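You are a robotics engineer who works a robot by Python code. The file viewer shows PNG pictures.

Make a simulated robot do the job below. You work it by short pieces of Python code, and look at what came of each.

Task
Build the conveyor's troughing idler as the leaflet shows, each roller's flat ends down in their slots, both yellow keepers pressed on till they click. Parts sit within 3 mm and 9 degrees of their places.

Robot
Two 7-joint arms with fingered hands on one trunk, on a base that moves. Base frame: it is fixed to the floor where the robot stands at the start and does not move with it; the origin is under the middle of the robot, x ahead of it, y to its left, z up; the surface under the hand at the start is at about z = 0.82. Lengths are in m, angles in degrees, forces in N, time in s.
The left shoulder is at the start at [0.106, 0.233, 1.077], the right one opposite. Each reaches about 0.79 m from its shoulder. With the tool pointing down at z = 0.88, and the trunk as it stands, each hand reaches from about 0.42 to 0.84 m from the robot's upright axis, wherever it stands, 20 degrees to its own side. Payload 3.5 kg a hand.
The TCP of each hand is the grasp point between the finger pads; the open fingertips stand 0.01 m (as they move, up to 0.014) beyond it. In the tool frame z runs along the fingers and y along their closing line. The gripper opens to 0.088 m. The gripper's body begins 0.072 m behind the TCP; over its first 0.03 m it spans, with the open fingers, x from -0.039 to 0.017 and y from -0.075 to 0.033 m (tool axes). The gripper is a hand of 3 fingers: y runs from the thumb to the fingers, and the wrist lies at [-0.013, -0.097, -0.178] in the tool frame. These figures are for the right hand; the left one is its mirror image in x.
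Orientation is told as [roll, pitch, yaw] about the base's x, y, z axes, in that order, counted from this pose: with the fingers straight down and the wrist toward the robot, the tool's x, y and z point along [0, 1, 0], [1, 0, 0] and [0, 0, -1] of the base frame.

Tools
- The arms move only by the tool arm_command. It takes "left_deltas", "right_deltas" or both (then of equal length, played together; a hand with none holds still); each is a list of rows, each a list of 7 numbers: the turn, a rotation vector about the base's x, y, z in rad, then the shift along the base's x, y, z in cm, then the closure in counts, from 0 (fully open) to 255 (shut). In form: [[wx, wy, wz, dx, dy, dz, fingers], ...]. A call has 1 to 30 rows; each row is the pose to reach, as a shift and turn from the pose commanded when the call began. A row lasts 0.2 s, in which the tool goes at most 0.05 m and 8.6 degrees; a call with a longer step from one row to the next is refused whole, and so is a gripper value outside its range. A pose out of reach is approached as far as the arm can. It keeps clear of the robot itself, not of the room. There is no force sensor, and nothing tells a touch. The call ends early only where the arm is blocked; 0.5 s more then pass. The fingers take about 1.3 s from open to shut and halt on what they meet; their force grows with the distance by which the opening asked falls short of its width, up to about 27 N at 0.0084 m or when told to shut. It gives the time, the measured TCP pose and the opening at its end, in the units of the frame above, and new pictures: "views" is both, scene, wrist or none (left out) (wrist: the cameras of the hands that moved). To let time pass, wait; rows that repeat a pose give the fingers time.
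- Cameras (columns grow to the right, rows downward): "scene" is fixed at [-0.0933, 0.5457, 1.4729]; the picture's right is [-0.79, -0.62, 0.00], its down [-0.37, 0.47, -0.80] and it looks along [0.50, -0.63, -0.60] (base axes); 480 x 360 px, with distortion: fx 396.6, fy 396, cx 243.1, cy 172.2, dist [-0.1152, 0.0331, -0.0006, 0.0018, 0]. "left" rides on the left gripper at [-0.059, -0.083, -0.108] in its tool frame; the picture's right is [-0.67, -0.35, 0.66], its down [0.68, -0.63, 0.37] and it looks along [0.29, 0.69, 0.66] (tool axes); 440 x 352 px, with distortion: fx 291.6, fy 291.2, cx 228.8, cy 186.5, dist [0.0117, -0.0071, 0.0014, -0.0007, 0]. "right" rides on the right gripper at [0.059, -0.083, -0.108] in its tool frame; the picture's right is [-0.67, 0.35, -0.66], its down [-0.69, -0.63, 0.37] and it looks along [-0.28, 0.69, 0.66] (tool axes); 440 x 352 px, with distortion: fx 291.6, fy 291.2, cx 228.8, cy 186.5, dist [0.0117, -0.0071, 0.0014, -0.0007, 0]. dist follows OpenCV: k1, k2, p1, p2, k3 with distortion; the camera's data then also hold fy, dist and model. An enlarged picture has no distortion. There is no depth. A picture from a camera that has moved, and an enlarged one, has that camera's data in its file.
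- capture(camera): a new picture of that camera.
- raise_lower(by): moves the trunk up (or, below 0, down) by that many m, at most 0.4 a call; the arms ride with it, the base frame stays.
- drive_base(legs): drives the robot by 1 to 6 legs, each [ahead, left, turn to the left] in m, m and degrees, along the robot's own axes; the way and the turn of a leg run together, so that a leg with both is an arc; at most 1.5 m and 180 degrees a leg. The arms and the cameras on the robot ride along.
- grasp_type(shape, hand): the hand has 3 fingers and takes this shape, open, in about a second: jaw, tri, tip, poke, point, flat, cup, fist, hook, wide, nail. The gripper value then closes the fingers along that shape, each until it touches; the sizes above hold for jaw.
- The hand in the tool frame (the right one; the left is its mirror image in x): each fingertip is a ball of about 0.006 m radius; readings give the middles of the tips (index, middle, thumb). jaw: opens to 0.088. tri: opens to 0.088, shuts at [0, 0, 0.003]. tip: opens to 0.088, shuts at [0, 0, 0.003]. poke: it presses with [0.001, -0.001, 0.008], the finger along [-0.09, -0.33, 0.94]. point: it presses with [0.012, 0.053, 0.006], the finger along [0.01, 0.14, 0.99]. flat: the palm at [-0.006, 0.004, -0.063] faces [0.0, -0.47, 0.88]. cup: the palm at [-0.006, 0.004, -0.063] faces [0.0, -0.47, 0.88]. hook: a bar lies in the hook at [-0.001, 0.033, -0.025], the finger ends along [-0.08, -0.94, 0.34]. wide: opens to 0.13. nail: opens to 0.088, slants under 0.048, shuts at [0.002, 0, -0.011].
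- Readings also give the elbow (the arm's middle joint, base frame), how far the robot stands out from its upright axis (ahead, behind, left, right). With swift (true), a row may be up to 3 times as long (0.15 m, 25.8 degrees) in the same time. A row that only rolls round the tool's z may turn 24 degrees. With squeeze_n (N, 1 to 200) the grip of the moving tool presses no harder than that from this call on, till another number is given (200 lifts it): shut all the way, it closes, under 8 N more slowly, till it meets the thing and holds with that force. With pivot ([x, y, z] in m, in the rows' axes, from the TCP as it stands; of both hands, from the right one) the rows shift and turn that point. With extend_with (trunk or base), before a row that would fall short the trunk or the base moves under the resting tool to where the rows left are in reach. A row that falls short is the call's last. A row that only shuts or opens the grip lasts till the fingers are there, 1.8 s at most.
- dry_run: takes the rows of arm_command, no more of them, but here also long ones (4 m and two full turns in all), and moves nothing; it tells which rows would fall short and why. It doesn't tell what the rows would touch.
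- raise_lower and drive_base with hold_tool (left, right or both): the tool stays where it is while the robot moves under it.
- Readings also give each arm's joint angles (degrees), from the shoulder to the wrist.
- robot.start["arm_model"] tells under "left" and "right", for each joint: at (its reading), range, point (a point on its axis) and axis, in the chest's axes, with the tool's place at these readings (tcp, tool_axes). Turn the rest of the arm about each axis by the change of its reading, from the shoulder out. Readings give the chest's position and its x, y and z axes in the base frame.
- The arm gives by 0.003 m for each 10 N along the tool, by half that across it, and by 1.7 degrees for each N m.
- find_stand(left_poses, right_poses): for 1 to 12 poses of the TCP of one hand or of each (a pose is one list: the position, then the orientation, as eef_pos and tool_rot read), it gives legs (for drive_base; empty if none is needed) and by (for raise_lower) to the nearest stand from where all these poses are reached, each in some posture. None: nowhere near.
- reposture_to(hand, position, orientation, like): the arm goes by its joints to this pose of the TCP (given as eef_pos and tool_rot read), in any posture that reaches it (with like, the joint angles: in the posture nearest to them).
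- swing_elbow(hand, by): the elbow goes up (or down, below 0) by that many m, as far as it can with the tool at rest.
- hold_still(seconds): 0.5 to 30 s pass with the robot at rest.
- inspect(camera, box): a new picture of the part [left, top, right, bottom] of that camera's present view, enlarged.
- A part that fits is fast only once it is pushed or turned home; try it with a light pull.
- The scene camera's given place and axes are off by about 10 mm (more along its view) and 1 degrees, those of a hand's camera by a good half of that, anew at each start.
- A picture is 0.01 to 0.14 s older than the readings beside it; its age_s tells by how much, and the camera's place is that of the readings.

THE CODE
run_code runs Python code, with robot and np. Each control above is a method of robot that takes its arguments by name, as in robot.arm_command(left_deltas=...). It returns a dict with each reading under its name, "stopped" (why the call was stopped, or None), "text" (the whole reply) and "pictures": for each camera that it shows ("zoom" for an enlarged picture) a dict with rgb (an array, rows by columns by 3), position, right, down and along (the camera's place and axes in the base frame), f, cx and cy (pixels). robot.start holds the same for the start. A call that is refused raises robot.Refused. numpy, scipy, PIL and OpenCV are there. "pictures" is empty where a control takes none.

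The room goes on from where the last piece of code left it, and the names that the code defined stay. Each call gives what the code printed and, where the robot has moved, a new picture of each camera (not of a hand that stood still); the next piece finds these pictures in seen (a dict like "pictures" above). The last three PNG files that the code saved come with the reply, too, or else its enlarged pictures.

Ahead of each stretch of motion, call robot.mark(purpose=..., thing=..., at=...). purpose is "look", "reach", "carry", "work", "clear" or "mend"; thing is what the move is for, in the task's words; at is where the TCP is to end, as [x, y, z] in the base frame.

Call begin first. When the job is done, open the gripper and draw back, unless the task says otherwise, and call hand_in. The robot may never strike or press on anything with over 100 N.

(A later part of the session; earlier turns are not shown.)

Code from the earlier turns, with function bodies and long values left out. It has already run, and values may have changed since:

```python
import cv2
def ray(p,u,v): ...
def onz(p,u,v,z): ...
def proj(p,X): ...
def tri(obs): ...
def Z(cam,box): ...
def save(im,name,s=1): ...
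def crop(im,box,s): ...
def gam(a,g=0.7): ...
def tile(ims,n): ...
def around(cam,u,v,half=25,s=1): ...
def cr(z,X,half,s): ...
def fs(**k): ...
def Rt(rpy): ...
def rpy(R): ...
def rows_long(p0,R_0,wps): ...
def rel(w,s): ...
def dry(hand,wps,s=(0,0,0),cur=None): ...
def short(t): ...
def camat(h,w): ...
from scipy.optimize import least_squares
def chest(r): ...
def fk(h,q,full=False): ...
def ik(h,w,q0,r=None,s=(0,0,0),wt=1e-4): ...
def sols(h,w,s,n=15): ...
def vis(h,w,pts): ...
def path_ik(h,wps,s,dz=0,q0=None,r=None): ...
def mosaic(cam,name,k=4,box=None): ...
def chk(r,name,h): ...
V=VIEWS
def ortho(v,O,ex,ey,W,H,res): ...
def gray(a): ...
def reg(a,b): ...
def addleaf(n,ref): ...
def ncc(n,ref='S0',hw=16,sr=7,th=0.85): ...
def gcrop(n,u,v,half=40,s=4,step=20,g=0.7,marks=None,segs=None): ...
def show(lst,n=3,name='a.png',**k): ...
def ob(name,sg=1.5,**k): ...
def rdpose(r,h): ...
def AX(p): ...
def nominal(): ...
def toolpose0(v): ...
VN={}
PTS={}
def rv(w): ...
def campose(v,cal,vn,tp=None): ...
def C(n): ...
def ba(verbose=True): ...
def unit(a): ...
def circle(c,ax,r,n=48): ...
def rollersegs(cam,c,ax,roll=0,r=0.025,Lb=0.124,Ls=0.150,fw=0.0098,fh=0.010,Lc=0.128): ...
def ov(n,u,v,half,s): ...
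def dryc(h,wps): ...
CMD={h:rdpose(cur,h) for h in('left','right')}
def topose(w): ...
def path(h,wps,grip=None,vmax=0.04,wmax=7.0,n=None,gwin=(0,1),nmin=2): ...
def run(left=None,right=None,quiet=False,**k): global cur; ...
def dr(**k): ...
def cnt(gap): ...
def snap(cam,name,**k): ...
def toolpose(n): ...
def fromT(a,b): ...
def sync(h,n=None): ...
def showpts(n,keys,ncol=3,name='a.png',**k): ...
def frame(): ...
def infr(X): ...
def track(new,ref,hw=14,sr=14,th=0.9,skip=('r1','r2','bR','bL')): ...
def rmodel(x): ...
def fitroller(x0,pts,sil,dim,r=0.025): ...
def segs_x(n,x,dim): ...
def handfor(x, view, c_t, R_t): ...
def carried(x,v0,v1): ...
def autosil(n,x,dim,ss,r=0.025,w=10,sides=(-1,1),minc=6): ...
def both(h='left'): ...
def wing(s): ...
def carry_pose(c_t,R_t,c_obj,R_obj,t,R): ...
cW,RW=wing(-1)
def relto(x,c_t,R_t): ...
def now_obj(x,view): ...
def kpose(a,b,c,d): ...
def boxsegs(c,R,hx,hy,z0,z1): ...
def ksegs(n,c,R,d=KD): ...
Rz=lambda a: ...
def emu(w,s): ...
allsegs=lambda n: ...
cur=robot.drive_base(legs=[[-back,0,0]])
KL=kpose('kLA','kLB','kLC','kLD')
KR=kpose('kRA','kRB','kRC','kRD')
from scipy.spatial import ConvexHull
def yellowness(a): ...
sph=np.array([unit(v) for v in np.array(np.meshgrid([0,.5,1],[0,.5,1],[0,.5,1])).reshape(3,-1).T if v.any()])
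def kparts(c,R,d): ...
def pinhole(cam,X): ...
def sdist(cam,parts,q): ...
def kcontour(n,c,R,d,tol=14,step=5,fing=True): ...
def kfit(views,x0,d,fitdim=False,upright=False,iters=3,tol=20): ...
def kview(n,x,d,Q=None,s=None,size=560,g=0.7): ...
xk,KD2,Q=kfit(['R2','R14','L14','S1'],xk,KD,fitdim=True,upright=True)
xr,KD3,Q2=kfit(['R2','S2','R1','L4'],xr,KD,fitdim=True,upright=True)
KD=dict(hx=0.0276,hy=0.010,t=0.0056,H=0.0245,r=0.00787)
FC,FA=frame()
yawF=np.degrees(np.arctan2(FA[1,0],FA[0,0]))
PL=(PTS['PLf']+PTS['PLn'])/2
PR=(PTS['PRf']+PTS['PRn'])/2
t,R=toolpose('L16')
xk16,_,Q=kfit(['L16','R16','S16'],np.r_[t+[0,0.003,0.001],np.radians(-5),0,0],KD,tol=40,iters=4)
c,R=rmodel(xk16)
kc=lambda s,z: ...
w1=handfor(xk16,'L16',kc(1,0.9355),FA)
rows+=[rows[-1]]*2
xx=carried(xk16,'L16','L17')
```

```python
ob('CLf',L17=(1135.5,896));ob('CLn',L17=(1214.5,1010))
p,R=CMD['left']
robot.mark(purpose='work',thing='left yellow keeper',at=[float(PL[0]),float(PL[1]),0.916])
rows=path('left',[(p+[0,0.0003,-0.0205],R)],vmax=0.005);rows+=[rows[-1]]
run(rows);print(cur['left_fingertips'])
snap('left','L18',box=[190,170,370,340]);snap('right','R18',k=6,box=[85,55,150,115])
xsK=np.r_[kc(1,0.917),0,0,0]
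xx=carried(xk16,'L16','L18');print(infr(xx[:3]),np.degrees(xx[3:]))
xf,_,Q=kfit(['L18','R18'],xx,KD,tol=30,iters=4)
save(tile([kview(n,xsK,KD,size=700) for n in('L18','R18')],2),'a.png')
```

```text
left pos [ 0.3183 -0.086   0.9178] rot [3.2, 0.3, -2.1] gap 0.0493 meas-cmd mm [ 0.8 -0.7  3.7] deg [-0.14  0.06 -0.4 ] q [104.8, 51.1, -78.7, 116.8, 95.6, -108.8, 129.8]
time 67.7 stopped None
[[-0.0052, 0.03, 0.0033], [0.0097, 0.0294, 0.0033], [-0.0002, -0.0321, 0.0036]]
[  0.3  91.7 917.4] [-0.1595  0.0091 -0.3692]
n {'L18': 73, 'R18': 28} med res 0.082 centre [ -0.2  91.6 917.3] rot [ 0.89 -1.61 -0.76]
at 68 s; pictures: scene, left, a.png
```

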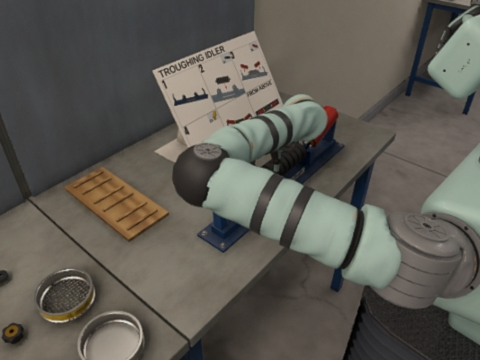

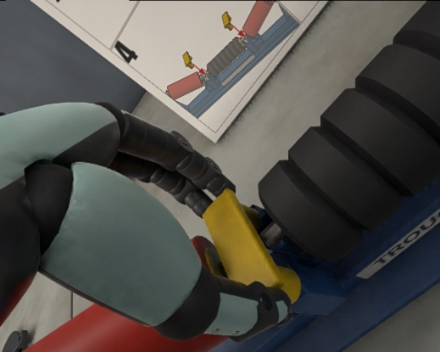

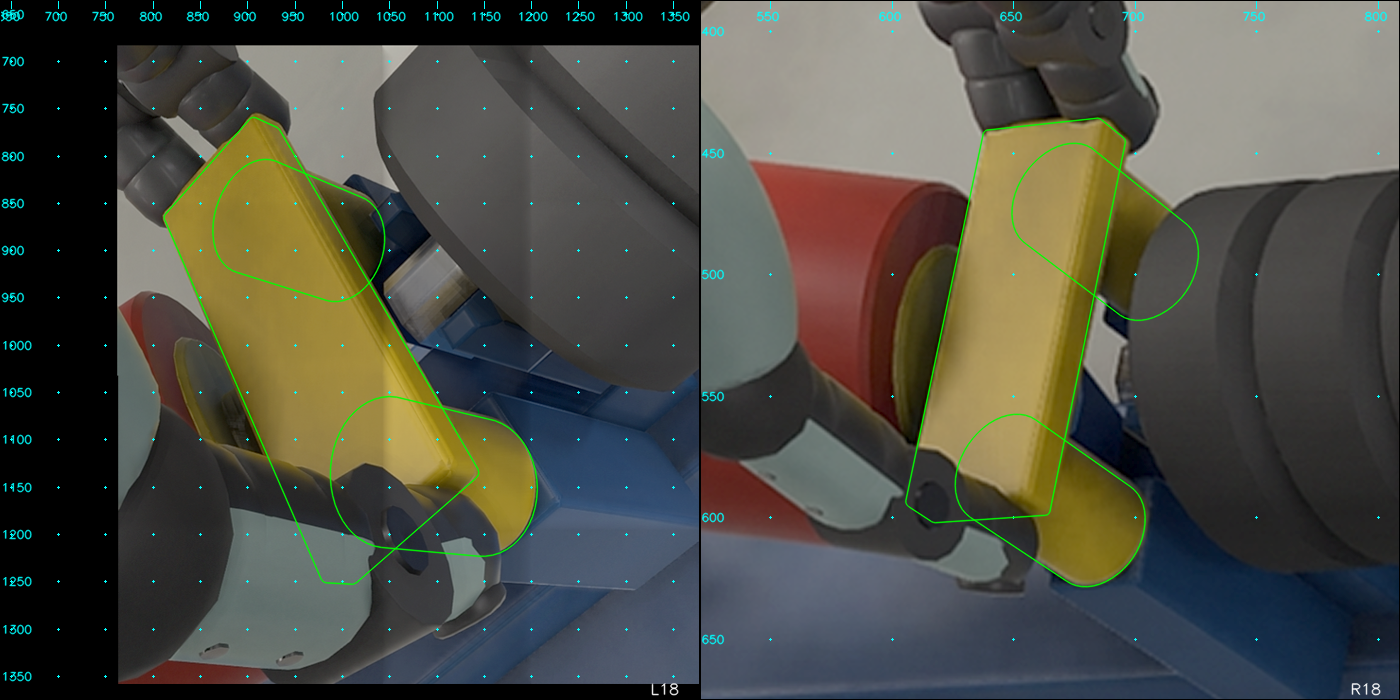

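```python
def postsegs(n,keys,z,h=0.0079):
    S=[]
    for k_ in keys: S+=boxsegs(PTS[k_]*[1,1,0],FA,h,h,z,0.87)[:1]
    return [proj(C(n),x) for x in S]
save(tile([gcrop('L16',1270,1190,half=100,s=3,g=0.6,segs=postsegs('L16',['PLn'],0.8925)),gcrop('R16',685,605,half=40,s=7.5,step=10,g=0.6,segs=postsegs('R16',['PLn'],0.8925)),gcrop('S2',1790,1285,half=40,s=7.5,step=10,g=0.6,segs=postsegs('S2',['PLn'],0.8925)),
 gcrop('L18',1170,1160,half=100,s=3,g=0.6),gcrop('R18',685,605,half=40,s=7.5,step=10,g=0.6),gcrop('L18',1030,880,half=100,s=3,g=0.5)],3),'a.png')
```

```text
at 68 s; pictures: a.png
```

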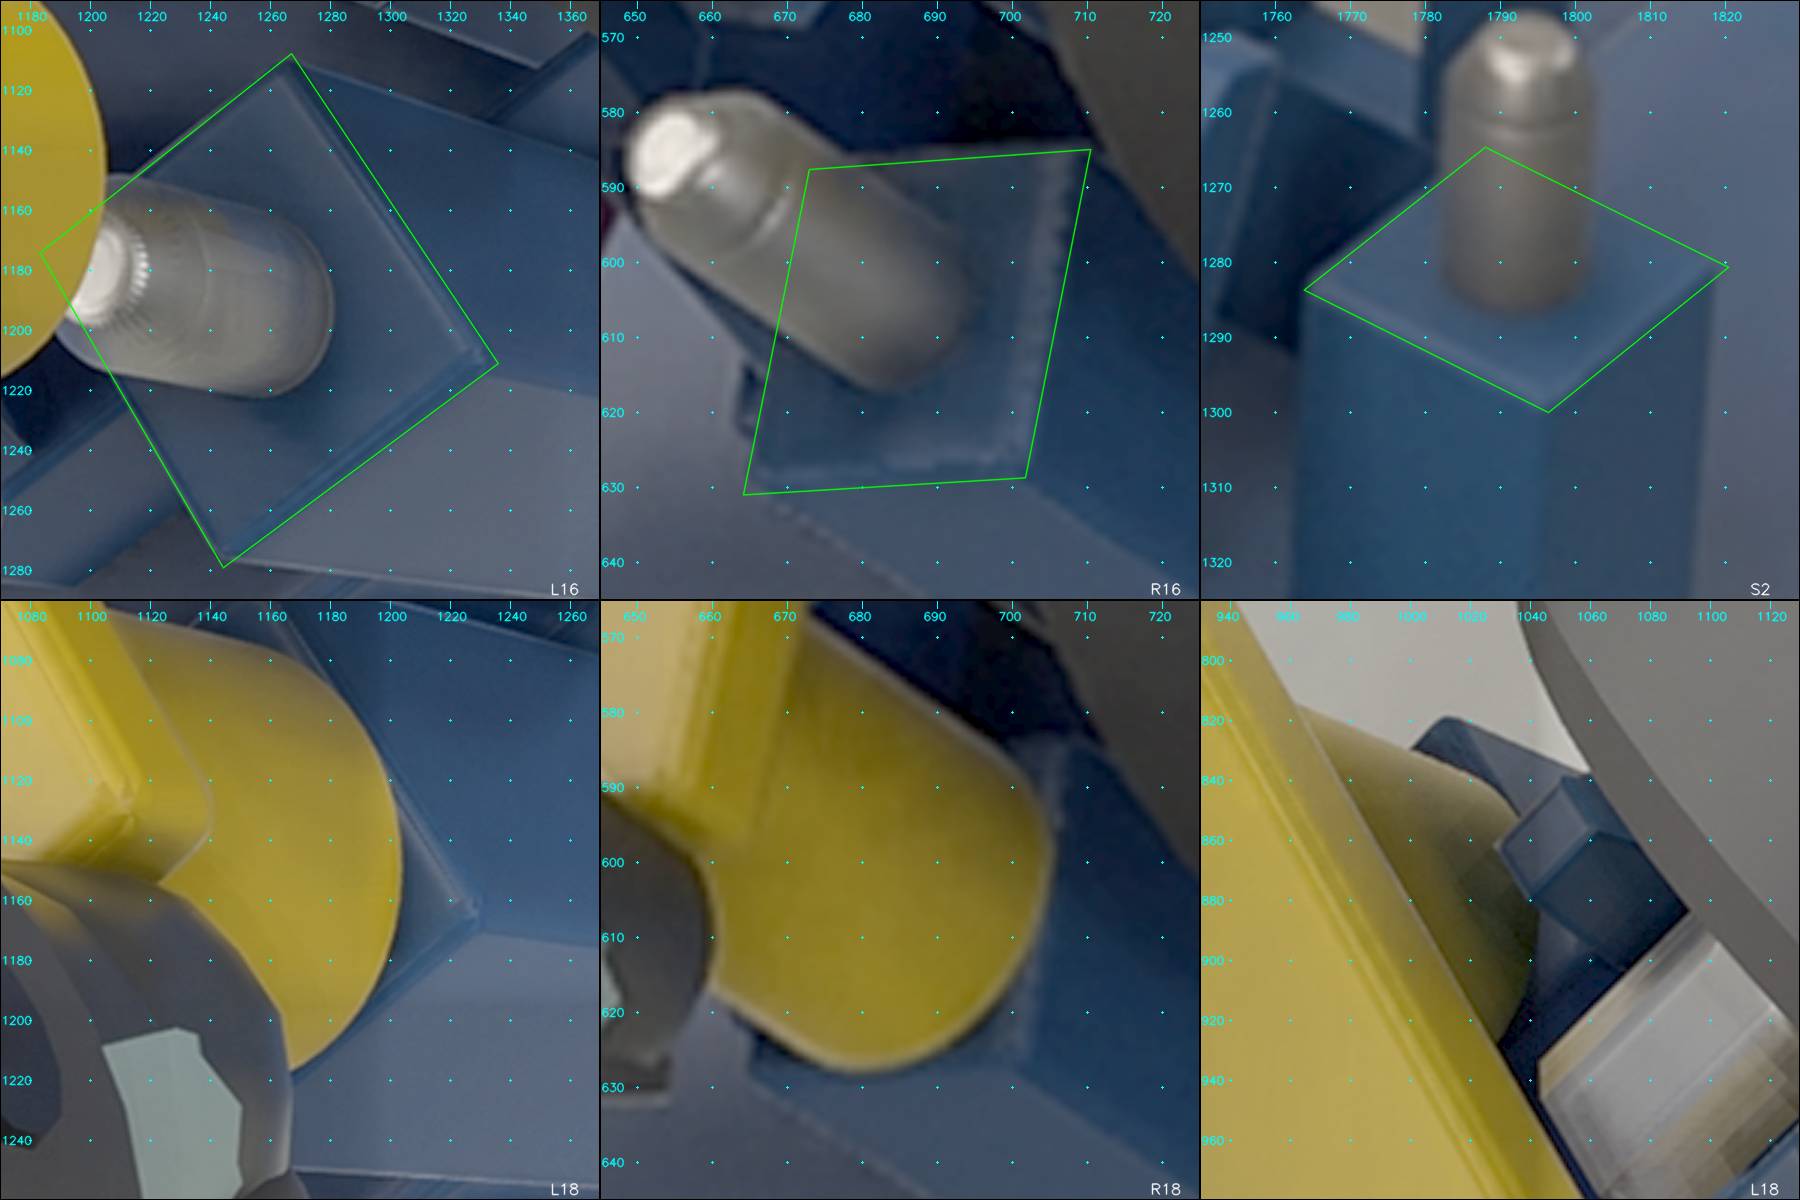

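```python
p,R=CMD['left'];p_seat=p.copy()
rows=path('left',[(p+[0,0,-0.0055],R)],n=4);rows+=[rows[-1]]*2
run(rows);print(cur['left_fingertips'])
snap('left','L19',box=[190,170,370,340]);snap('right','R19',k=6,box=[85,55,150,115])
xx=carried(xk16,'L16','L19');print(infr(xx[:3]),np.degrees(xx[3:]))
xf,_,Q=kfit(['L19','R19'],xsK,KD,tol=30,iters=4)
save(tile([kview(n,xsK,KD,size=700) for n in('L19','R19')],2),'a.png')
save(tile([gcrop('L19',1170,1160,half=100,s=3,g=0.6),gcrop('R19',685,605,half=40,s=7.5,step=10,g=0.6),gcrop('L19',1030,880,half=100,s=3,g=0.5)],3),'b.png')
```

```text
left pos [ 0.3176 -0.0845  0.9147] rot [3.2, 0.0, -2.1] gap 0.0488 meas-cmd mm [0.1 0.8 6.1] deg [-0.15 -0.24 -0.4 ] q [104.3, 51.0, -78.7, 116.7, 94.9, -108.5, 129.7]
time 69.0 stopped None
[[-0.0052, 0.03, 0.0033], [0.01, 0.0301, 0.0038], [0.0005, -0.033, 0.0028]]
[ -0.   92.4 915.5] [-0.1733 -0.2556 -0.3665]
n {'L19': 71, 'R19': 20} med res 0.101 centre [ -1.4  92.6 915.8] rot [ 2.61 -6.23 -2.05]
at 69 s; pictures: scene, a.png, b.png
```

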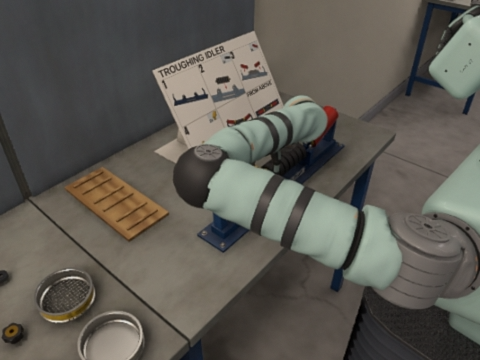

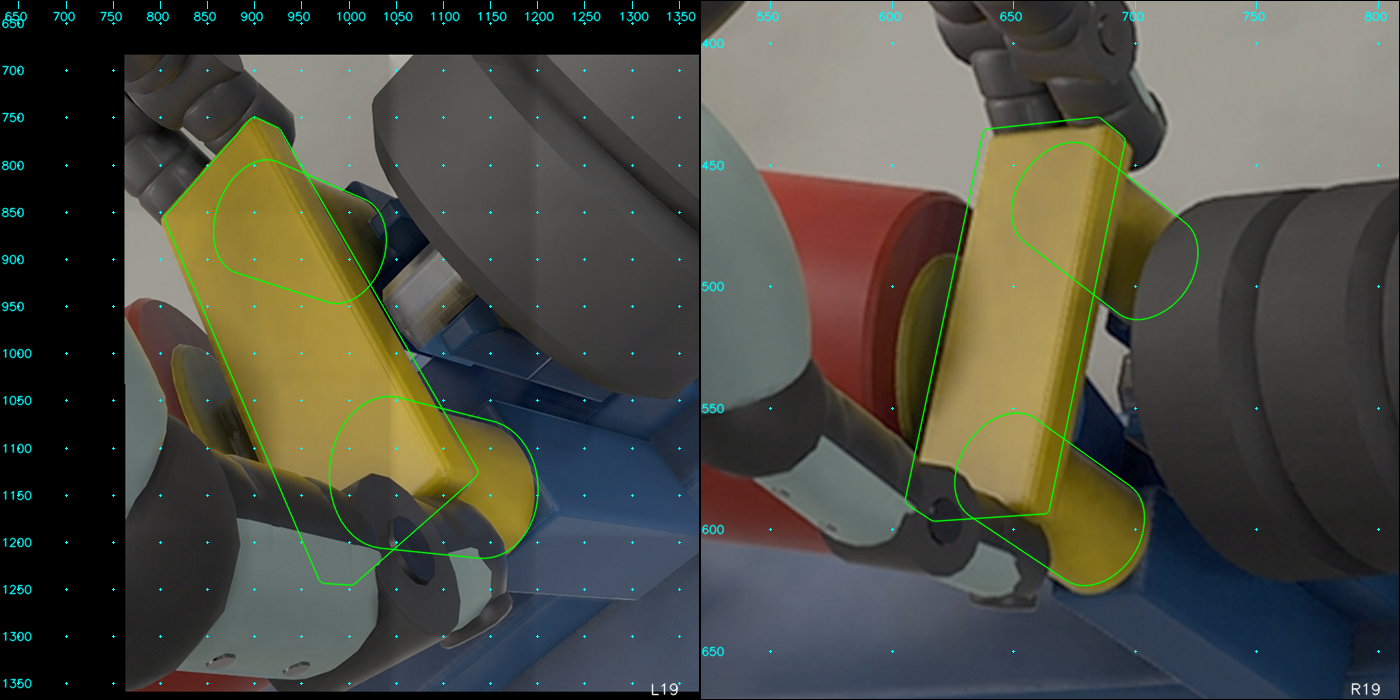

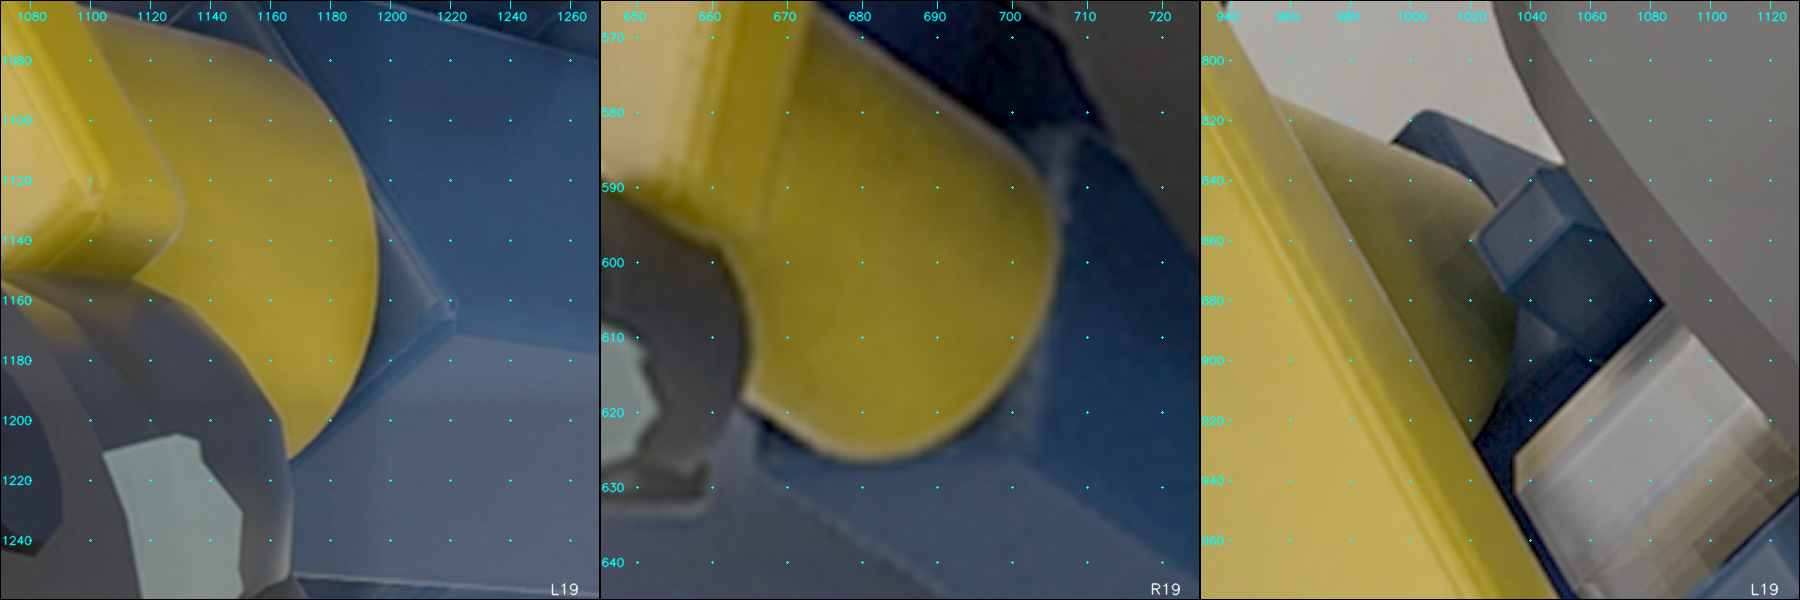

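```python
p,R=CMD['left']
rows=path('left',[(np.array([p[0],p[1],0.9182]),R)],n=4);rows+=[rows[-1]]*2
run(rows);print(cur['left_fingertips'],both()[0])
snap('left','L20',box=[190,170,370,340]);snap('right','R20',k=6,box=[85,55,150,115])
save(tile([gcrop('L20',1170,1160,half=100,s=3,g=0.6),gcrop('R20',685,605,half=40,s=7.5,step=10,g=0.6),gcrop('L20',1030,880,half=100,s=3,g=0.5)],3),'b.png')
save(tile([gcrop(n,660,520,half=120,s=2.5,g=0.6) for n in('R18','R19','R20')],3),'a.png')
```

```text
left pos [ 0.3167 -0.0852  0.9173] rot [3.3, 0.3, -2.0] gap 0.0486 meas-cmd mm [-0.8  0.1 -0.9] deg [-0.04  0.06 -0.3 ] q [105.1, 51.1, -78.8, 117.0, 95.9, -108.9, 130.1]
time 70.3 stopped None
[[-0.0052, 0.03, 0.0033], [0.0087, 0.0304, 0.004], [0.0005, -0.033, 0.0028]] [ 0.3172 -0.0855  0.9167]
at 70 s; pictures: scene, b.png, a.png
```

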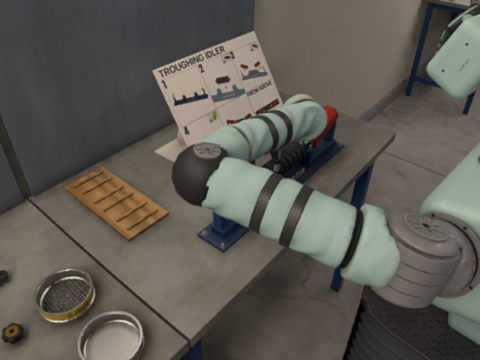

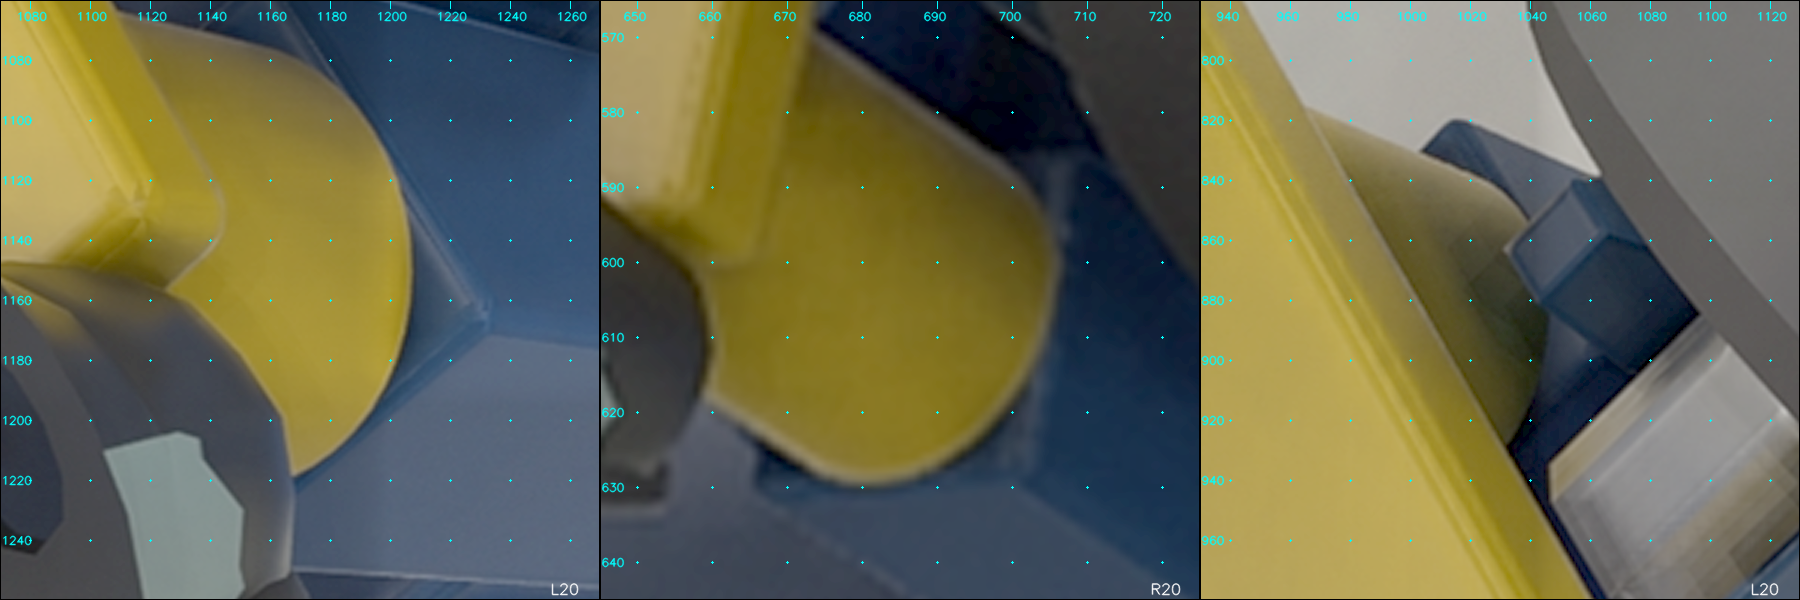

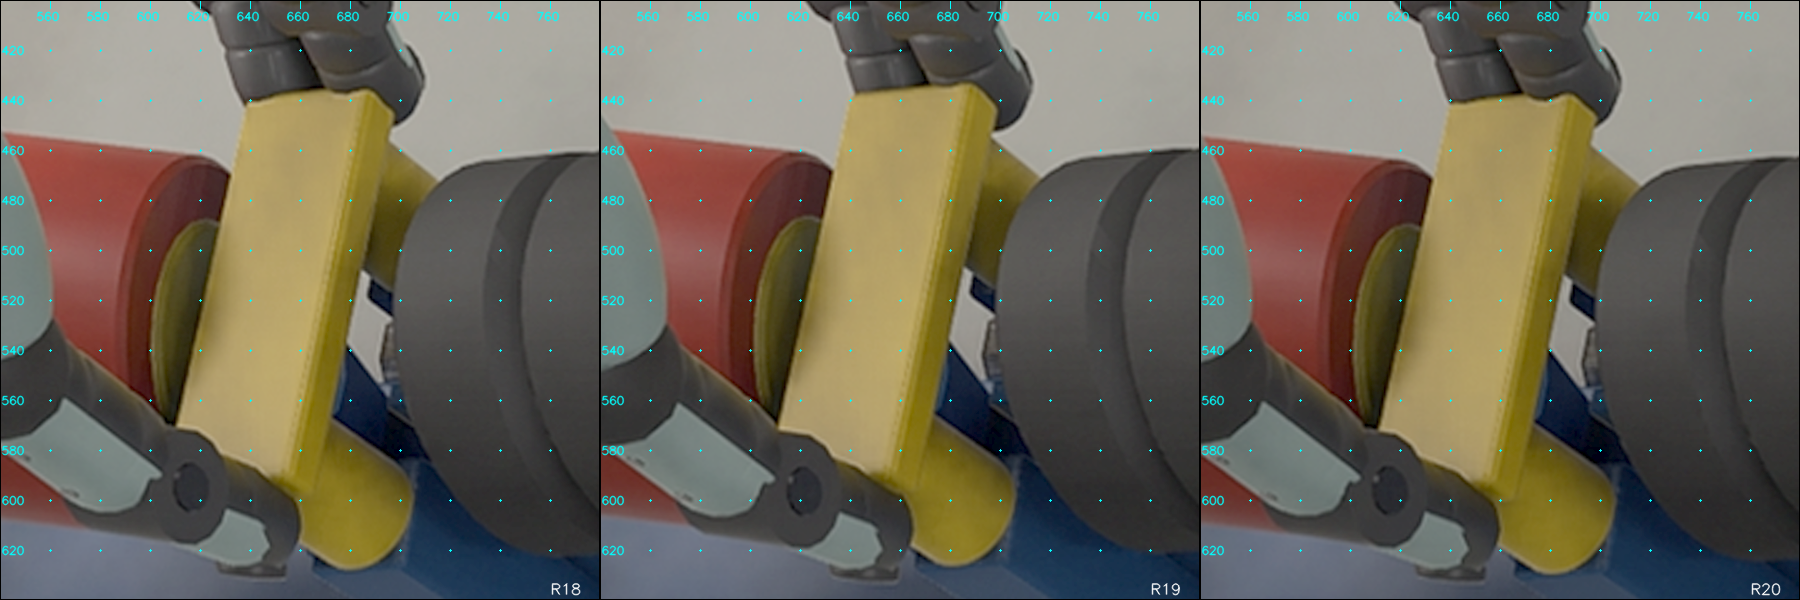

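```python
p,R=CMD['left']
rows=path('left',[(p+[0,0,0.002],R)],n=2);rows+=[rows[-1]]*2
run(rows);print(cur['left_fingertips'],both()[0])
snap('left','L21',box=[230,190,340,320]);snap('right','R21',k=6,box=[85,55,150,113])
save(tile([gcrop('L21',1170,1160,half=100,s=3,g=0.6),gcrop('R21',685,605,half=40,s=7.5,step=10,g=0.6),gcrop('L21',1030,880,half=100,s=3,g=0.5)],3),'b.png')
```

```text
left pos [ 0.3176 -0.086   0.9183] rot [3.3, 0.3, -2.0] gap 0.0485 meas-cmd mm [ 0.1 -0.7 -1.9] deg [-0.04  0.06 -0.3 ] q [105.2, 51.2, -78.8, 117.0, 96.0, -108.9, 130.0]
time 71.2 stopped None
[[-0.0052, 0.03, 0.0033], [0.0082, 0.0293, 0.0042], [0.0005, -0.033, 0.0028]] [ 0.3174 -0.0859  0.9178]
at 71 s; pictures: scene, b.png
```

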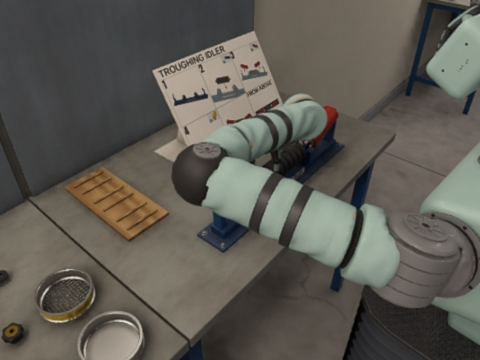

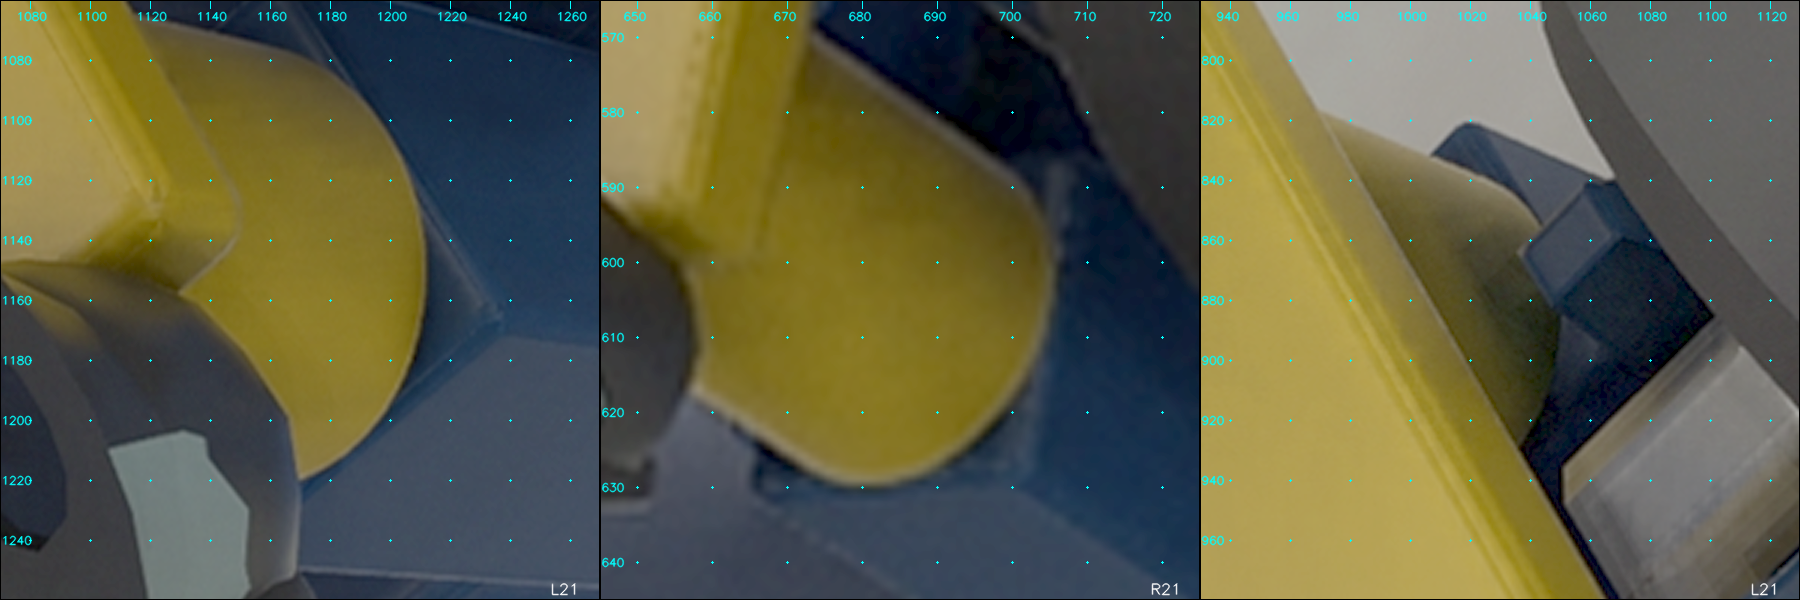

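```python
xr,_,Q2=kfit(['R2','S2','R1','L4'],np.r_[KR[0]+[0,0,0.0008],0,0,np.radians(KR[1]-yawF)],KD,upright=True)
cR=xr[:3];yawR=np.degrees(xr[5])+yawF;print(cR,yawR)
print('leaflet bottom',tri([(C('R1'),453/.6,641/.6),(C('S0'),764/.6,353/.6)])[0])
gR=cR+0.0015*Rz(yawR)[:,1]
p,R=CMD['left']
robot.mark(purpose='clear',thing='left yellow keeper',at=[0.36,0.22,1.05])
run([[0,0,0,0,0,-0.35,255],[0,0,0,0,0,-0.35,cnt(0.074)]])
CMD['right']=both('right')
p,R=CMD['left']
rr=path('right',[[0.27,-0.41,1.12,20,14,-25],[0.405,-0.352,1.03,2,1,yawR],[gR[0],gR[1],0.93,0,0,yawR]],grip=cnt(0.074),vmax=0.042)
ll=path('left',[(p+[0,-0.002,0.05],R),[0.325,-0.04,1.035,0,0,0],[0.36,0.22,1.05,0,0,10]],n=len(rr))
rr+=[rr[-1]];ll+=[ll[-1]]
tx=dr(left=ll,right=rr);print(len(rr),tx)
if 'every row' in tx:
    robot.mark(purpose='reach',thing='right yellow keeper',at=[float(gR[0]),float(gR[1]),0.844])
    run(ll,rr)
```

```text
n {'R2': 37, 'S2': 20, 'R1': 12, 'L4': 28} med res 0.065 centre [ 110.8 -166.7  844.6] rot [ -0.     0.   -37.35] 
[ 0.4195 -0.3457  0.8446] -39.084482782128745
leaflet bottom [ 0.4971 -0.4916  0.825 ]
left pos [ 0.3174 -0.0855  0.9178] rot [3.2, 0.5, -2.1] gap 0.0756 meas-cmd mm [-0.1 -0.2  1.1] deg [-0.13  0.26 -0.4 ] q [105.0, 51.2, -78.7, 116.9, 95.9, -108.8, 129.8]
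time 72.5 stopped None
18 every row is in reach
left fingertips at the last pose, as now bent (base frame): [[0.403, 0.223, 1.048], [0.401, 0.236, 1.048], [0.316, 0.213, 1.048]]
right fingertips at the last pose, as now bent (base frame): [[0.462, -0.37, 0.928], [0.454, -0.382, 0.927], [0.382, -0.312, 0.929]]
left pos [0.3591 0.2193 1.051 ] rot [0.0, 0.0, 10.1] gap 0.0756 meas-cmd mm [-0.9 -0.7  1. ] deg [-0.  -0.   0.1] q [95.6, 101.5, -60.0, 113.1, 110.6, -95.2, 84.7]
right pos [ 0.4209 -0.3444  0.9313] rot [0.2, 0.0, -39.1] gap 0.0719 meas-cmd mm [0.4 0.2 1.3] deg [ 0.16 -0.13 -0.02] q [109.3, 51.9, -88.3, 85.3, -142.8, 96.8, -117.5]
time 76.9 stopped None
at 77 s; pictures: scene, right, left
```

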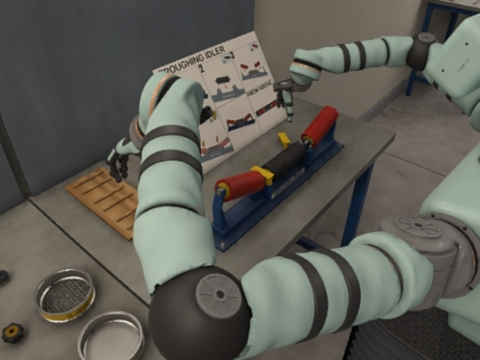

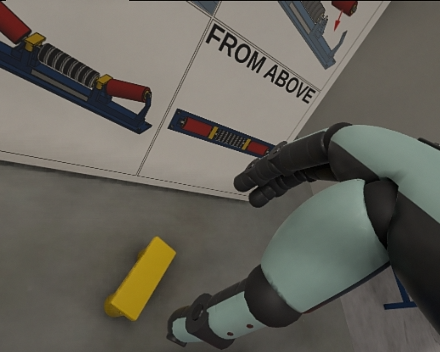

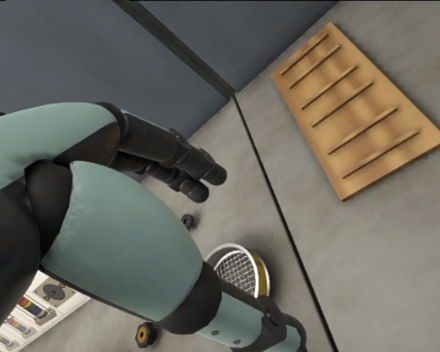

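```python
snap('right','R22',box=[0,0,330,352]);snap('scene','S22',k=6,box=[235,40,345,205])
addleaf('R22','S0');ncc('R22')
save(tile([kview('R22',xr,KD),kview('S22',xsK,KD),kview('S22',xr,KD)],3),'a.png')
# wrist flange model, to be checked against the picture
def flange(t,R,s=0.085,r=0.038):
    w=np.array([-0.013,-0.097,-0.178]);a=np.array([0,0.6,0.8]);return t+circle(w+s*a,a,r)@R.T
t,R=both('right')
save(gcrop('S22',1980,690,half=250,s=2.2,step=50,segs=[proj(C('S22'),flange(t,R,s_,r_)) for s_,r_ in[(0.085,0.038),(0.06,0.04),(0.0,0.045)]],marks=proj(C('S22'),t+np.array(cur['right_fingertips'])@R.T)),'b.png')
tg=np.r_[gR[:2],0.8445]
for s_,r_ in[(0.095,0.036),(0.085,0.038),(0.06,0.04),(0.03,0.045),(0.0,0.045)]:
    P=flange(tg,Rt([0,0,yawR]),s_,r_)-cW;a=P@RW;print(s_,r_,'clearance mm',((np.hypot(a[:,0],a[:,2]).min()-0.025)*1e3).round(1))
```

```text
R22 105
R22 matches 19
0.095 0.036 clearance mm 16.8
0.085 0.038 clearance mm 13.4
0.06 0.04 clearance mm 18.5
0.03 0.045 clearance mm 37.2
0.0 0.045 clearance mm 64.3
at 77 s; pictures: a.png, b.png
```

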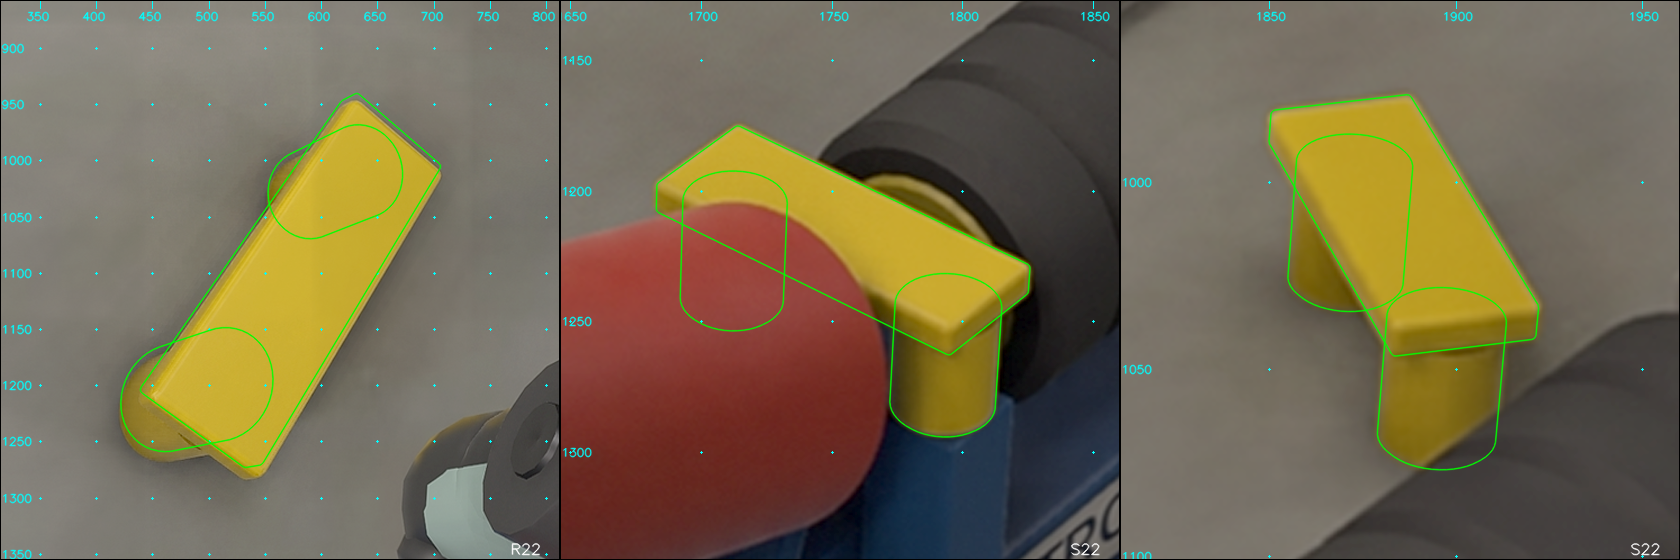

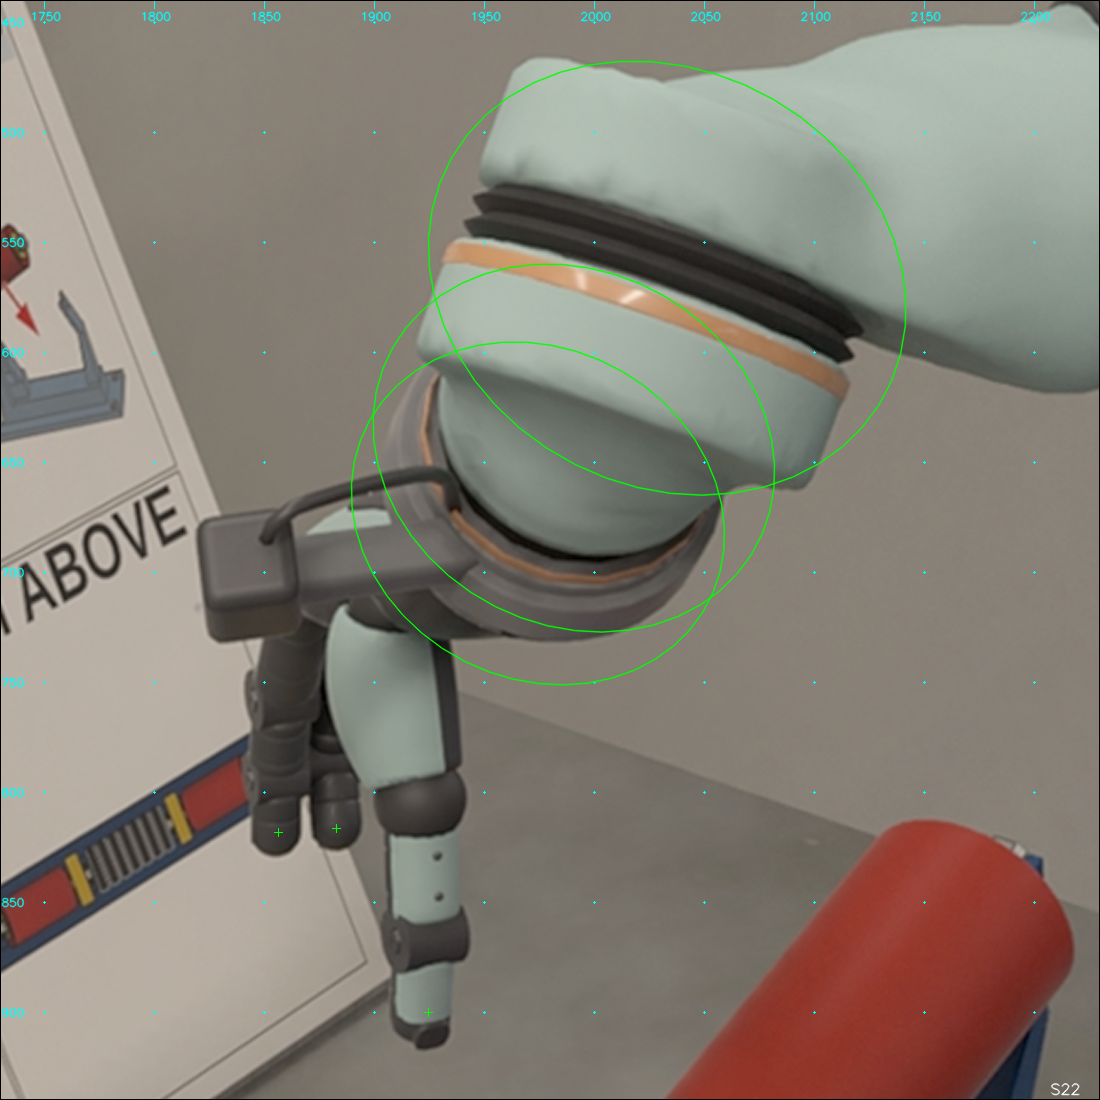

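```python
ob('kRA',sg=3);ba(False);print((VN['R22'][:3]*1e3).round(1),np.degrees(VN['R22'][3:]).round(2))
FC,FA=frame();yawF=np.degrees(np.arctan2(FA[1,0],FA[0,0]));cW,RW=wing(-1)
xr,_,Q2=kfit(['R2','S2','R22','L4'],xr,KD,upright=True);cR=xr[:3];yawR=np.degrees(xr[5])+yawF;gR=cR+0.0015*Rz(yawR)[:,1];print(gR,yawR)
c_,C_=chest(cur)
for w in [[*gR[:2],0.8445,0,0,yawR],[*PR[:2],0.91,0,0,yawF]]:
    q,e,el=ik('right',w,np.array(cur['right_joint angles']),r=cur);J=fk('right',q,True)[2]@C_.T+c_;print(q.round(),J[3:].round(3).tolist())
    ax=cW+np.linspace(-0.075,0.075,30)[:,None]*RW[:,1]
    L=np.vstack([np.linspace(J[i],J[i+1],20) for i in(3,4,5)])
    print('min axis distance',np.linalg.norm(L[:,None]-ax,axis=2).min())
```

```text
scene [12.1 -1.5  6.9] [-0.07  0.69 -0.14] sd [1.3 1.6 0.9] [0.09 0.07 0.06]
left [8.2 9.9 9.5] [-0.29  0.65  0.31] sd [0.4 0.4 0.5] [0.08 0.08 0.07]
right [ 2.  -0.8  1.4] [ 0.12  0.52 -0.17] sd [0.4 0.5 0.5] [0.05 0.06 0.05]
[ 0.5 -0.   0.1] [-0.01 -0.    0.01]
n {'R2': 37, 'S2': 20, 'R22': 15, 'L4': 28} med res 0.068 centre [ 110.7 -166.5  844.6] rot [ -0.     0.   -37.39] 
[ 0.4203 -0.3444  0.8446] -39.12063936987934
[ 100.   48.  -90.   83. -148.   90. -110.] [[0.128, -0.476, 1.095], [0.21, -0.431, 1.074], [0.337, -0.293, 1.022], [0.363, -0.314, 0.978]]
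min axis distance 0.08179212562883853
[ 108.   63.  -89.  118. -141.   79. -120.] [[0.083, -0.525, 1.152], [0.143, -0.452, 1.134], [0.214, -0.277, 1.088], [0.247, -0.279, 1.044]]
min axis distance 0.14882179459557845
at 77 s; pictures: none, as the robot has not moved
```

```python
t,R=toolpose('R22');print(t,CMD['right'][0])
CMD['right']=((t+CMD['right'][0])/2,CMD['right'][1])
rows=path('right',[[gR[0],gR[1],0.88,0,0,yawR],[gR[0],gR[1],0.8443,0,0,yawR]],vmax=0.022);rows+=[rows[-1]]*2
run(right=rows);t,R=both('right');print(t,gR)
snap('right','R23',box=[120,150,290,340])
save(kview('R23',xr,KD,size=700),'a.png')
```

```text
[ 0.4213 -0.344   0.931 ] [ 0.4205 -0.3446  0.93  ]
right pos [ 0.4208 -0.3427  0.8431] rot [0.1, 0.0, -39.1] gap 0.0719 meas-cmd mm [ 0.5  1.7 -1.2] deg [ 0.08 -0.06  0.02] q [100.0, 48.8, -88.9, 85.2, -149.0, 91.2, -109.7]
time 78.8 stopped None
[ 0.4203 -0.3434  0.8433] [ 0.4203 -0.3444  0.8446]
at 79 s; pictures: scene, right, a.png
```

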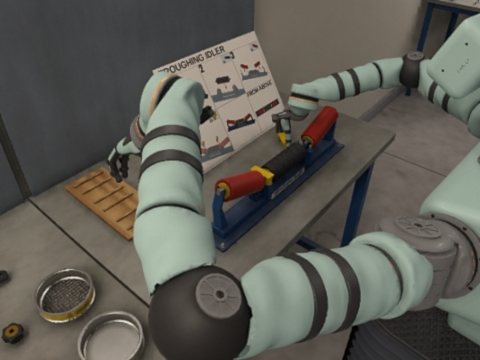

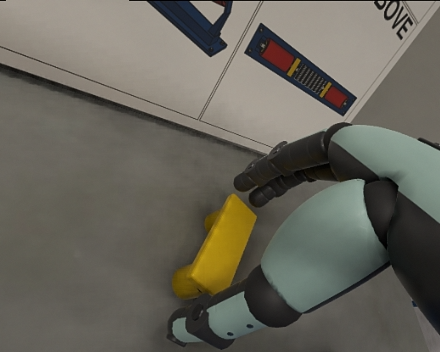

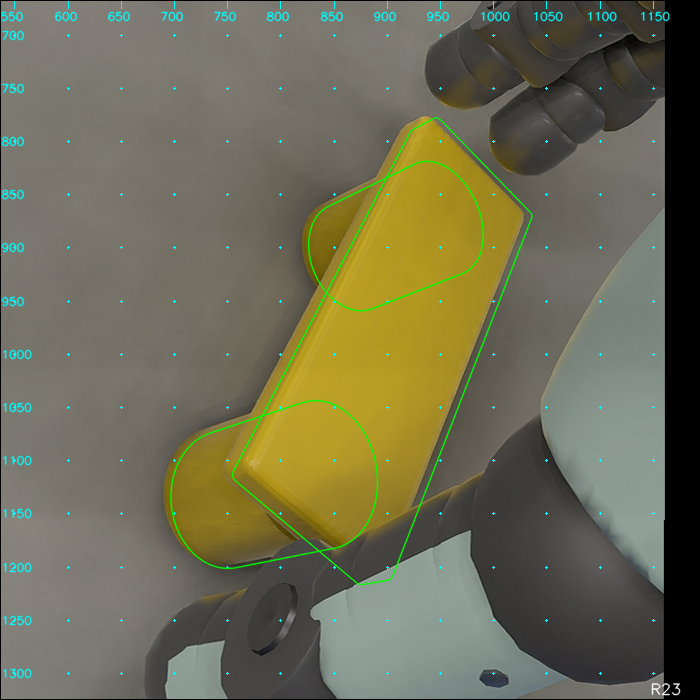

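```python
run(right=[[0,0,0,0,0,0.03,cnt(0.066)],[0,0,0,0,0,0.06,cnt(0.061)],[0,0,0,0,0,0.06,255]],squeeze_n=20);print(cur['right_fingertips'])
PR=(PTS['PRf']+PTS['PRn'])/2
p,R=CMD['right']
hv=PR*[1,1,0]+0.004*FA[:,1]+[0,0,0.952]
rows=path('right',[[p[0],p[1],0.885,0,0,yawR],[0.405,-0.315,0.965,0,0,-30],[0.335,-0.268,0.99,0,0,-6],[hv[0],hv[1],0.97,0,0,yawF],[*hv,0,0,yawF]],vmax=0.033);rows+=[rows[-1]]*2
tx=dr(right=rows);print(len(rows),tx)
if 'every row' in tx and 0.045<cur['right_finger_gap']<0.061:
    robot.mark(purpose='carry',thing='right yellow keeper',at=[float(PR[0]),float(PR[1]),0.917])
    run(right=rows);print(cur['right_fingertips'])
    snap('right','R24',box=[40,130,290,352]);snap('scene','S24',k=6,box=[270,105,350,165])
    save(gcrop('R24',720,970,half=440,s=1.3,step=50,marks=proj(C('R24'),np.array([PTS[k] for k in('PRf','PRn','CRf','CRn')]))),'a.png');save(gcrop('S24',2010,1000,half=150,s=3.5,step=50),'c.png')
```

```text
right pos [ 0.4195 -0.3448  0.8435] rot [0.2, 0.0, -39.1] gap 0.0514 meas-cmd mm [-0.8 -0.4 -1.4] deg [ 0.16 -0.13  0.02] q [100.0, 48.8, -88.8, 85.1, -148.9, 91.2, -109.8]
time 80.3 stopped None
[[0.0049, 0.0349, 0.0035], [-0.0094, 0.0341, 0.0025], [0.0007, -0.0277, 0.0024]]
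14 every row is in reach
right fingertips at the last pose, as now bent (base frame): [[0.346, -0.259, 0.949], [0.346, -0.273, 0.949], [0.283, -0.262, 0.95]]
right pos [ 0.3104 -0.2627  0.9513] rot [0.3, -0.2, -1.7] gap 0.0473 meas-cmd mm [-0.9  1.  -0.7] deg [ 0.29 -0.21  0.03] q [108.8, 63.8, -80.7, 118.0, -138.4, 86.7, -127.0]
time 83.2 stopped None
[[0.005, 0.0347, 0.0032], [-0.0094, 0.0341, 0.0025], [0.0007, -0.0277, 0.0024]]
at 83 s; pictures: scene, right, a.png, c.png
```

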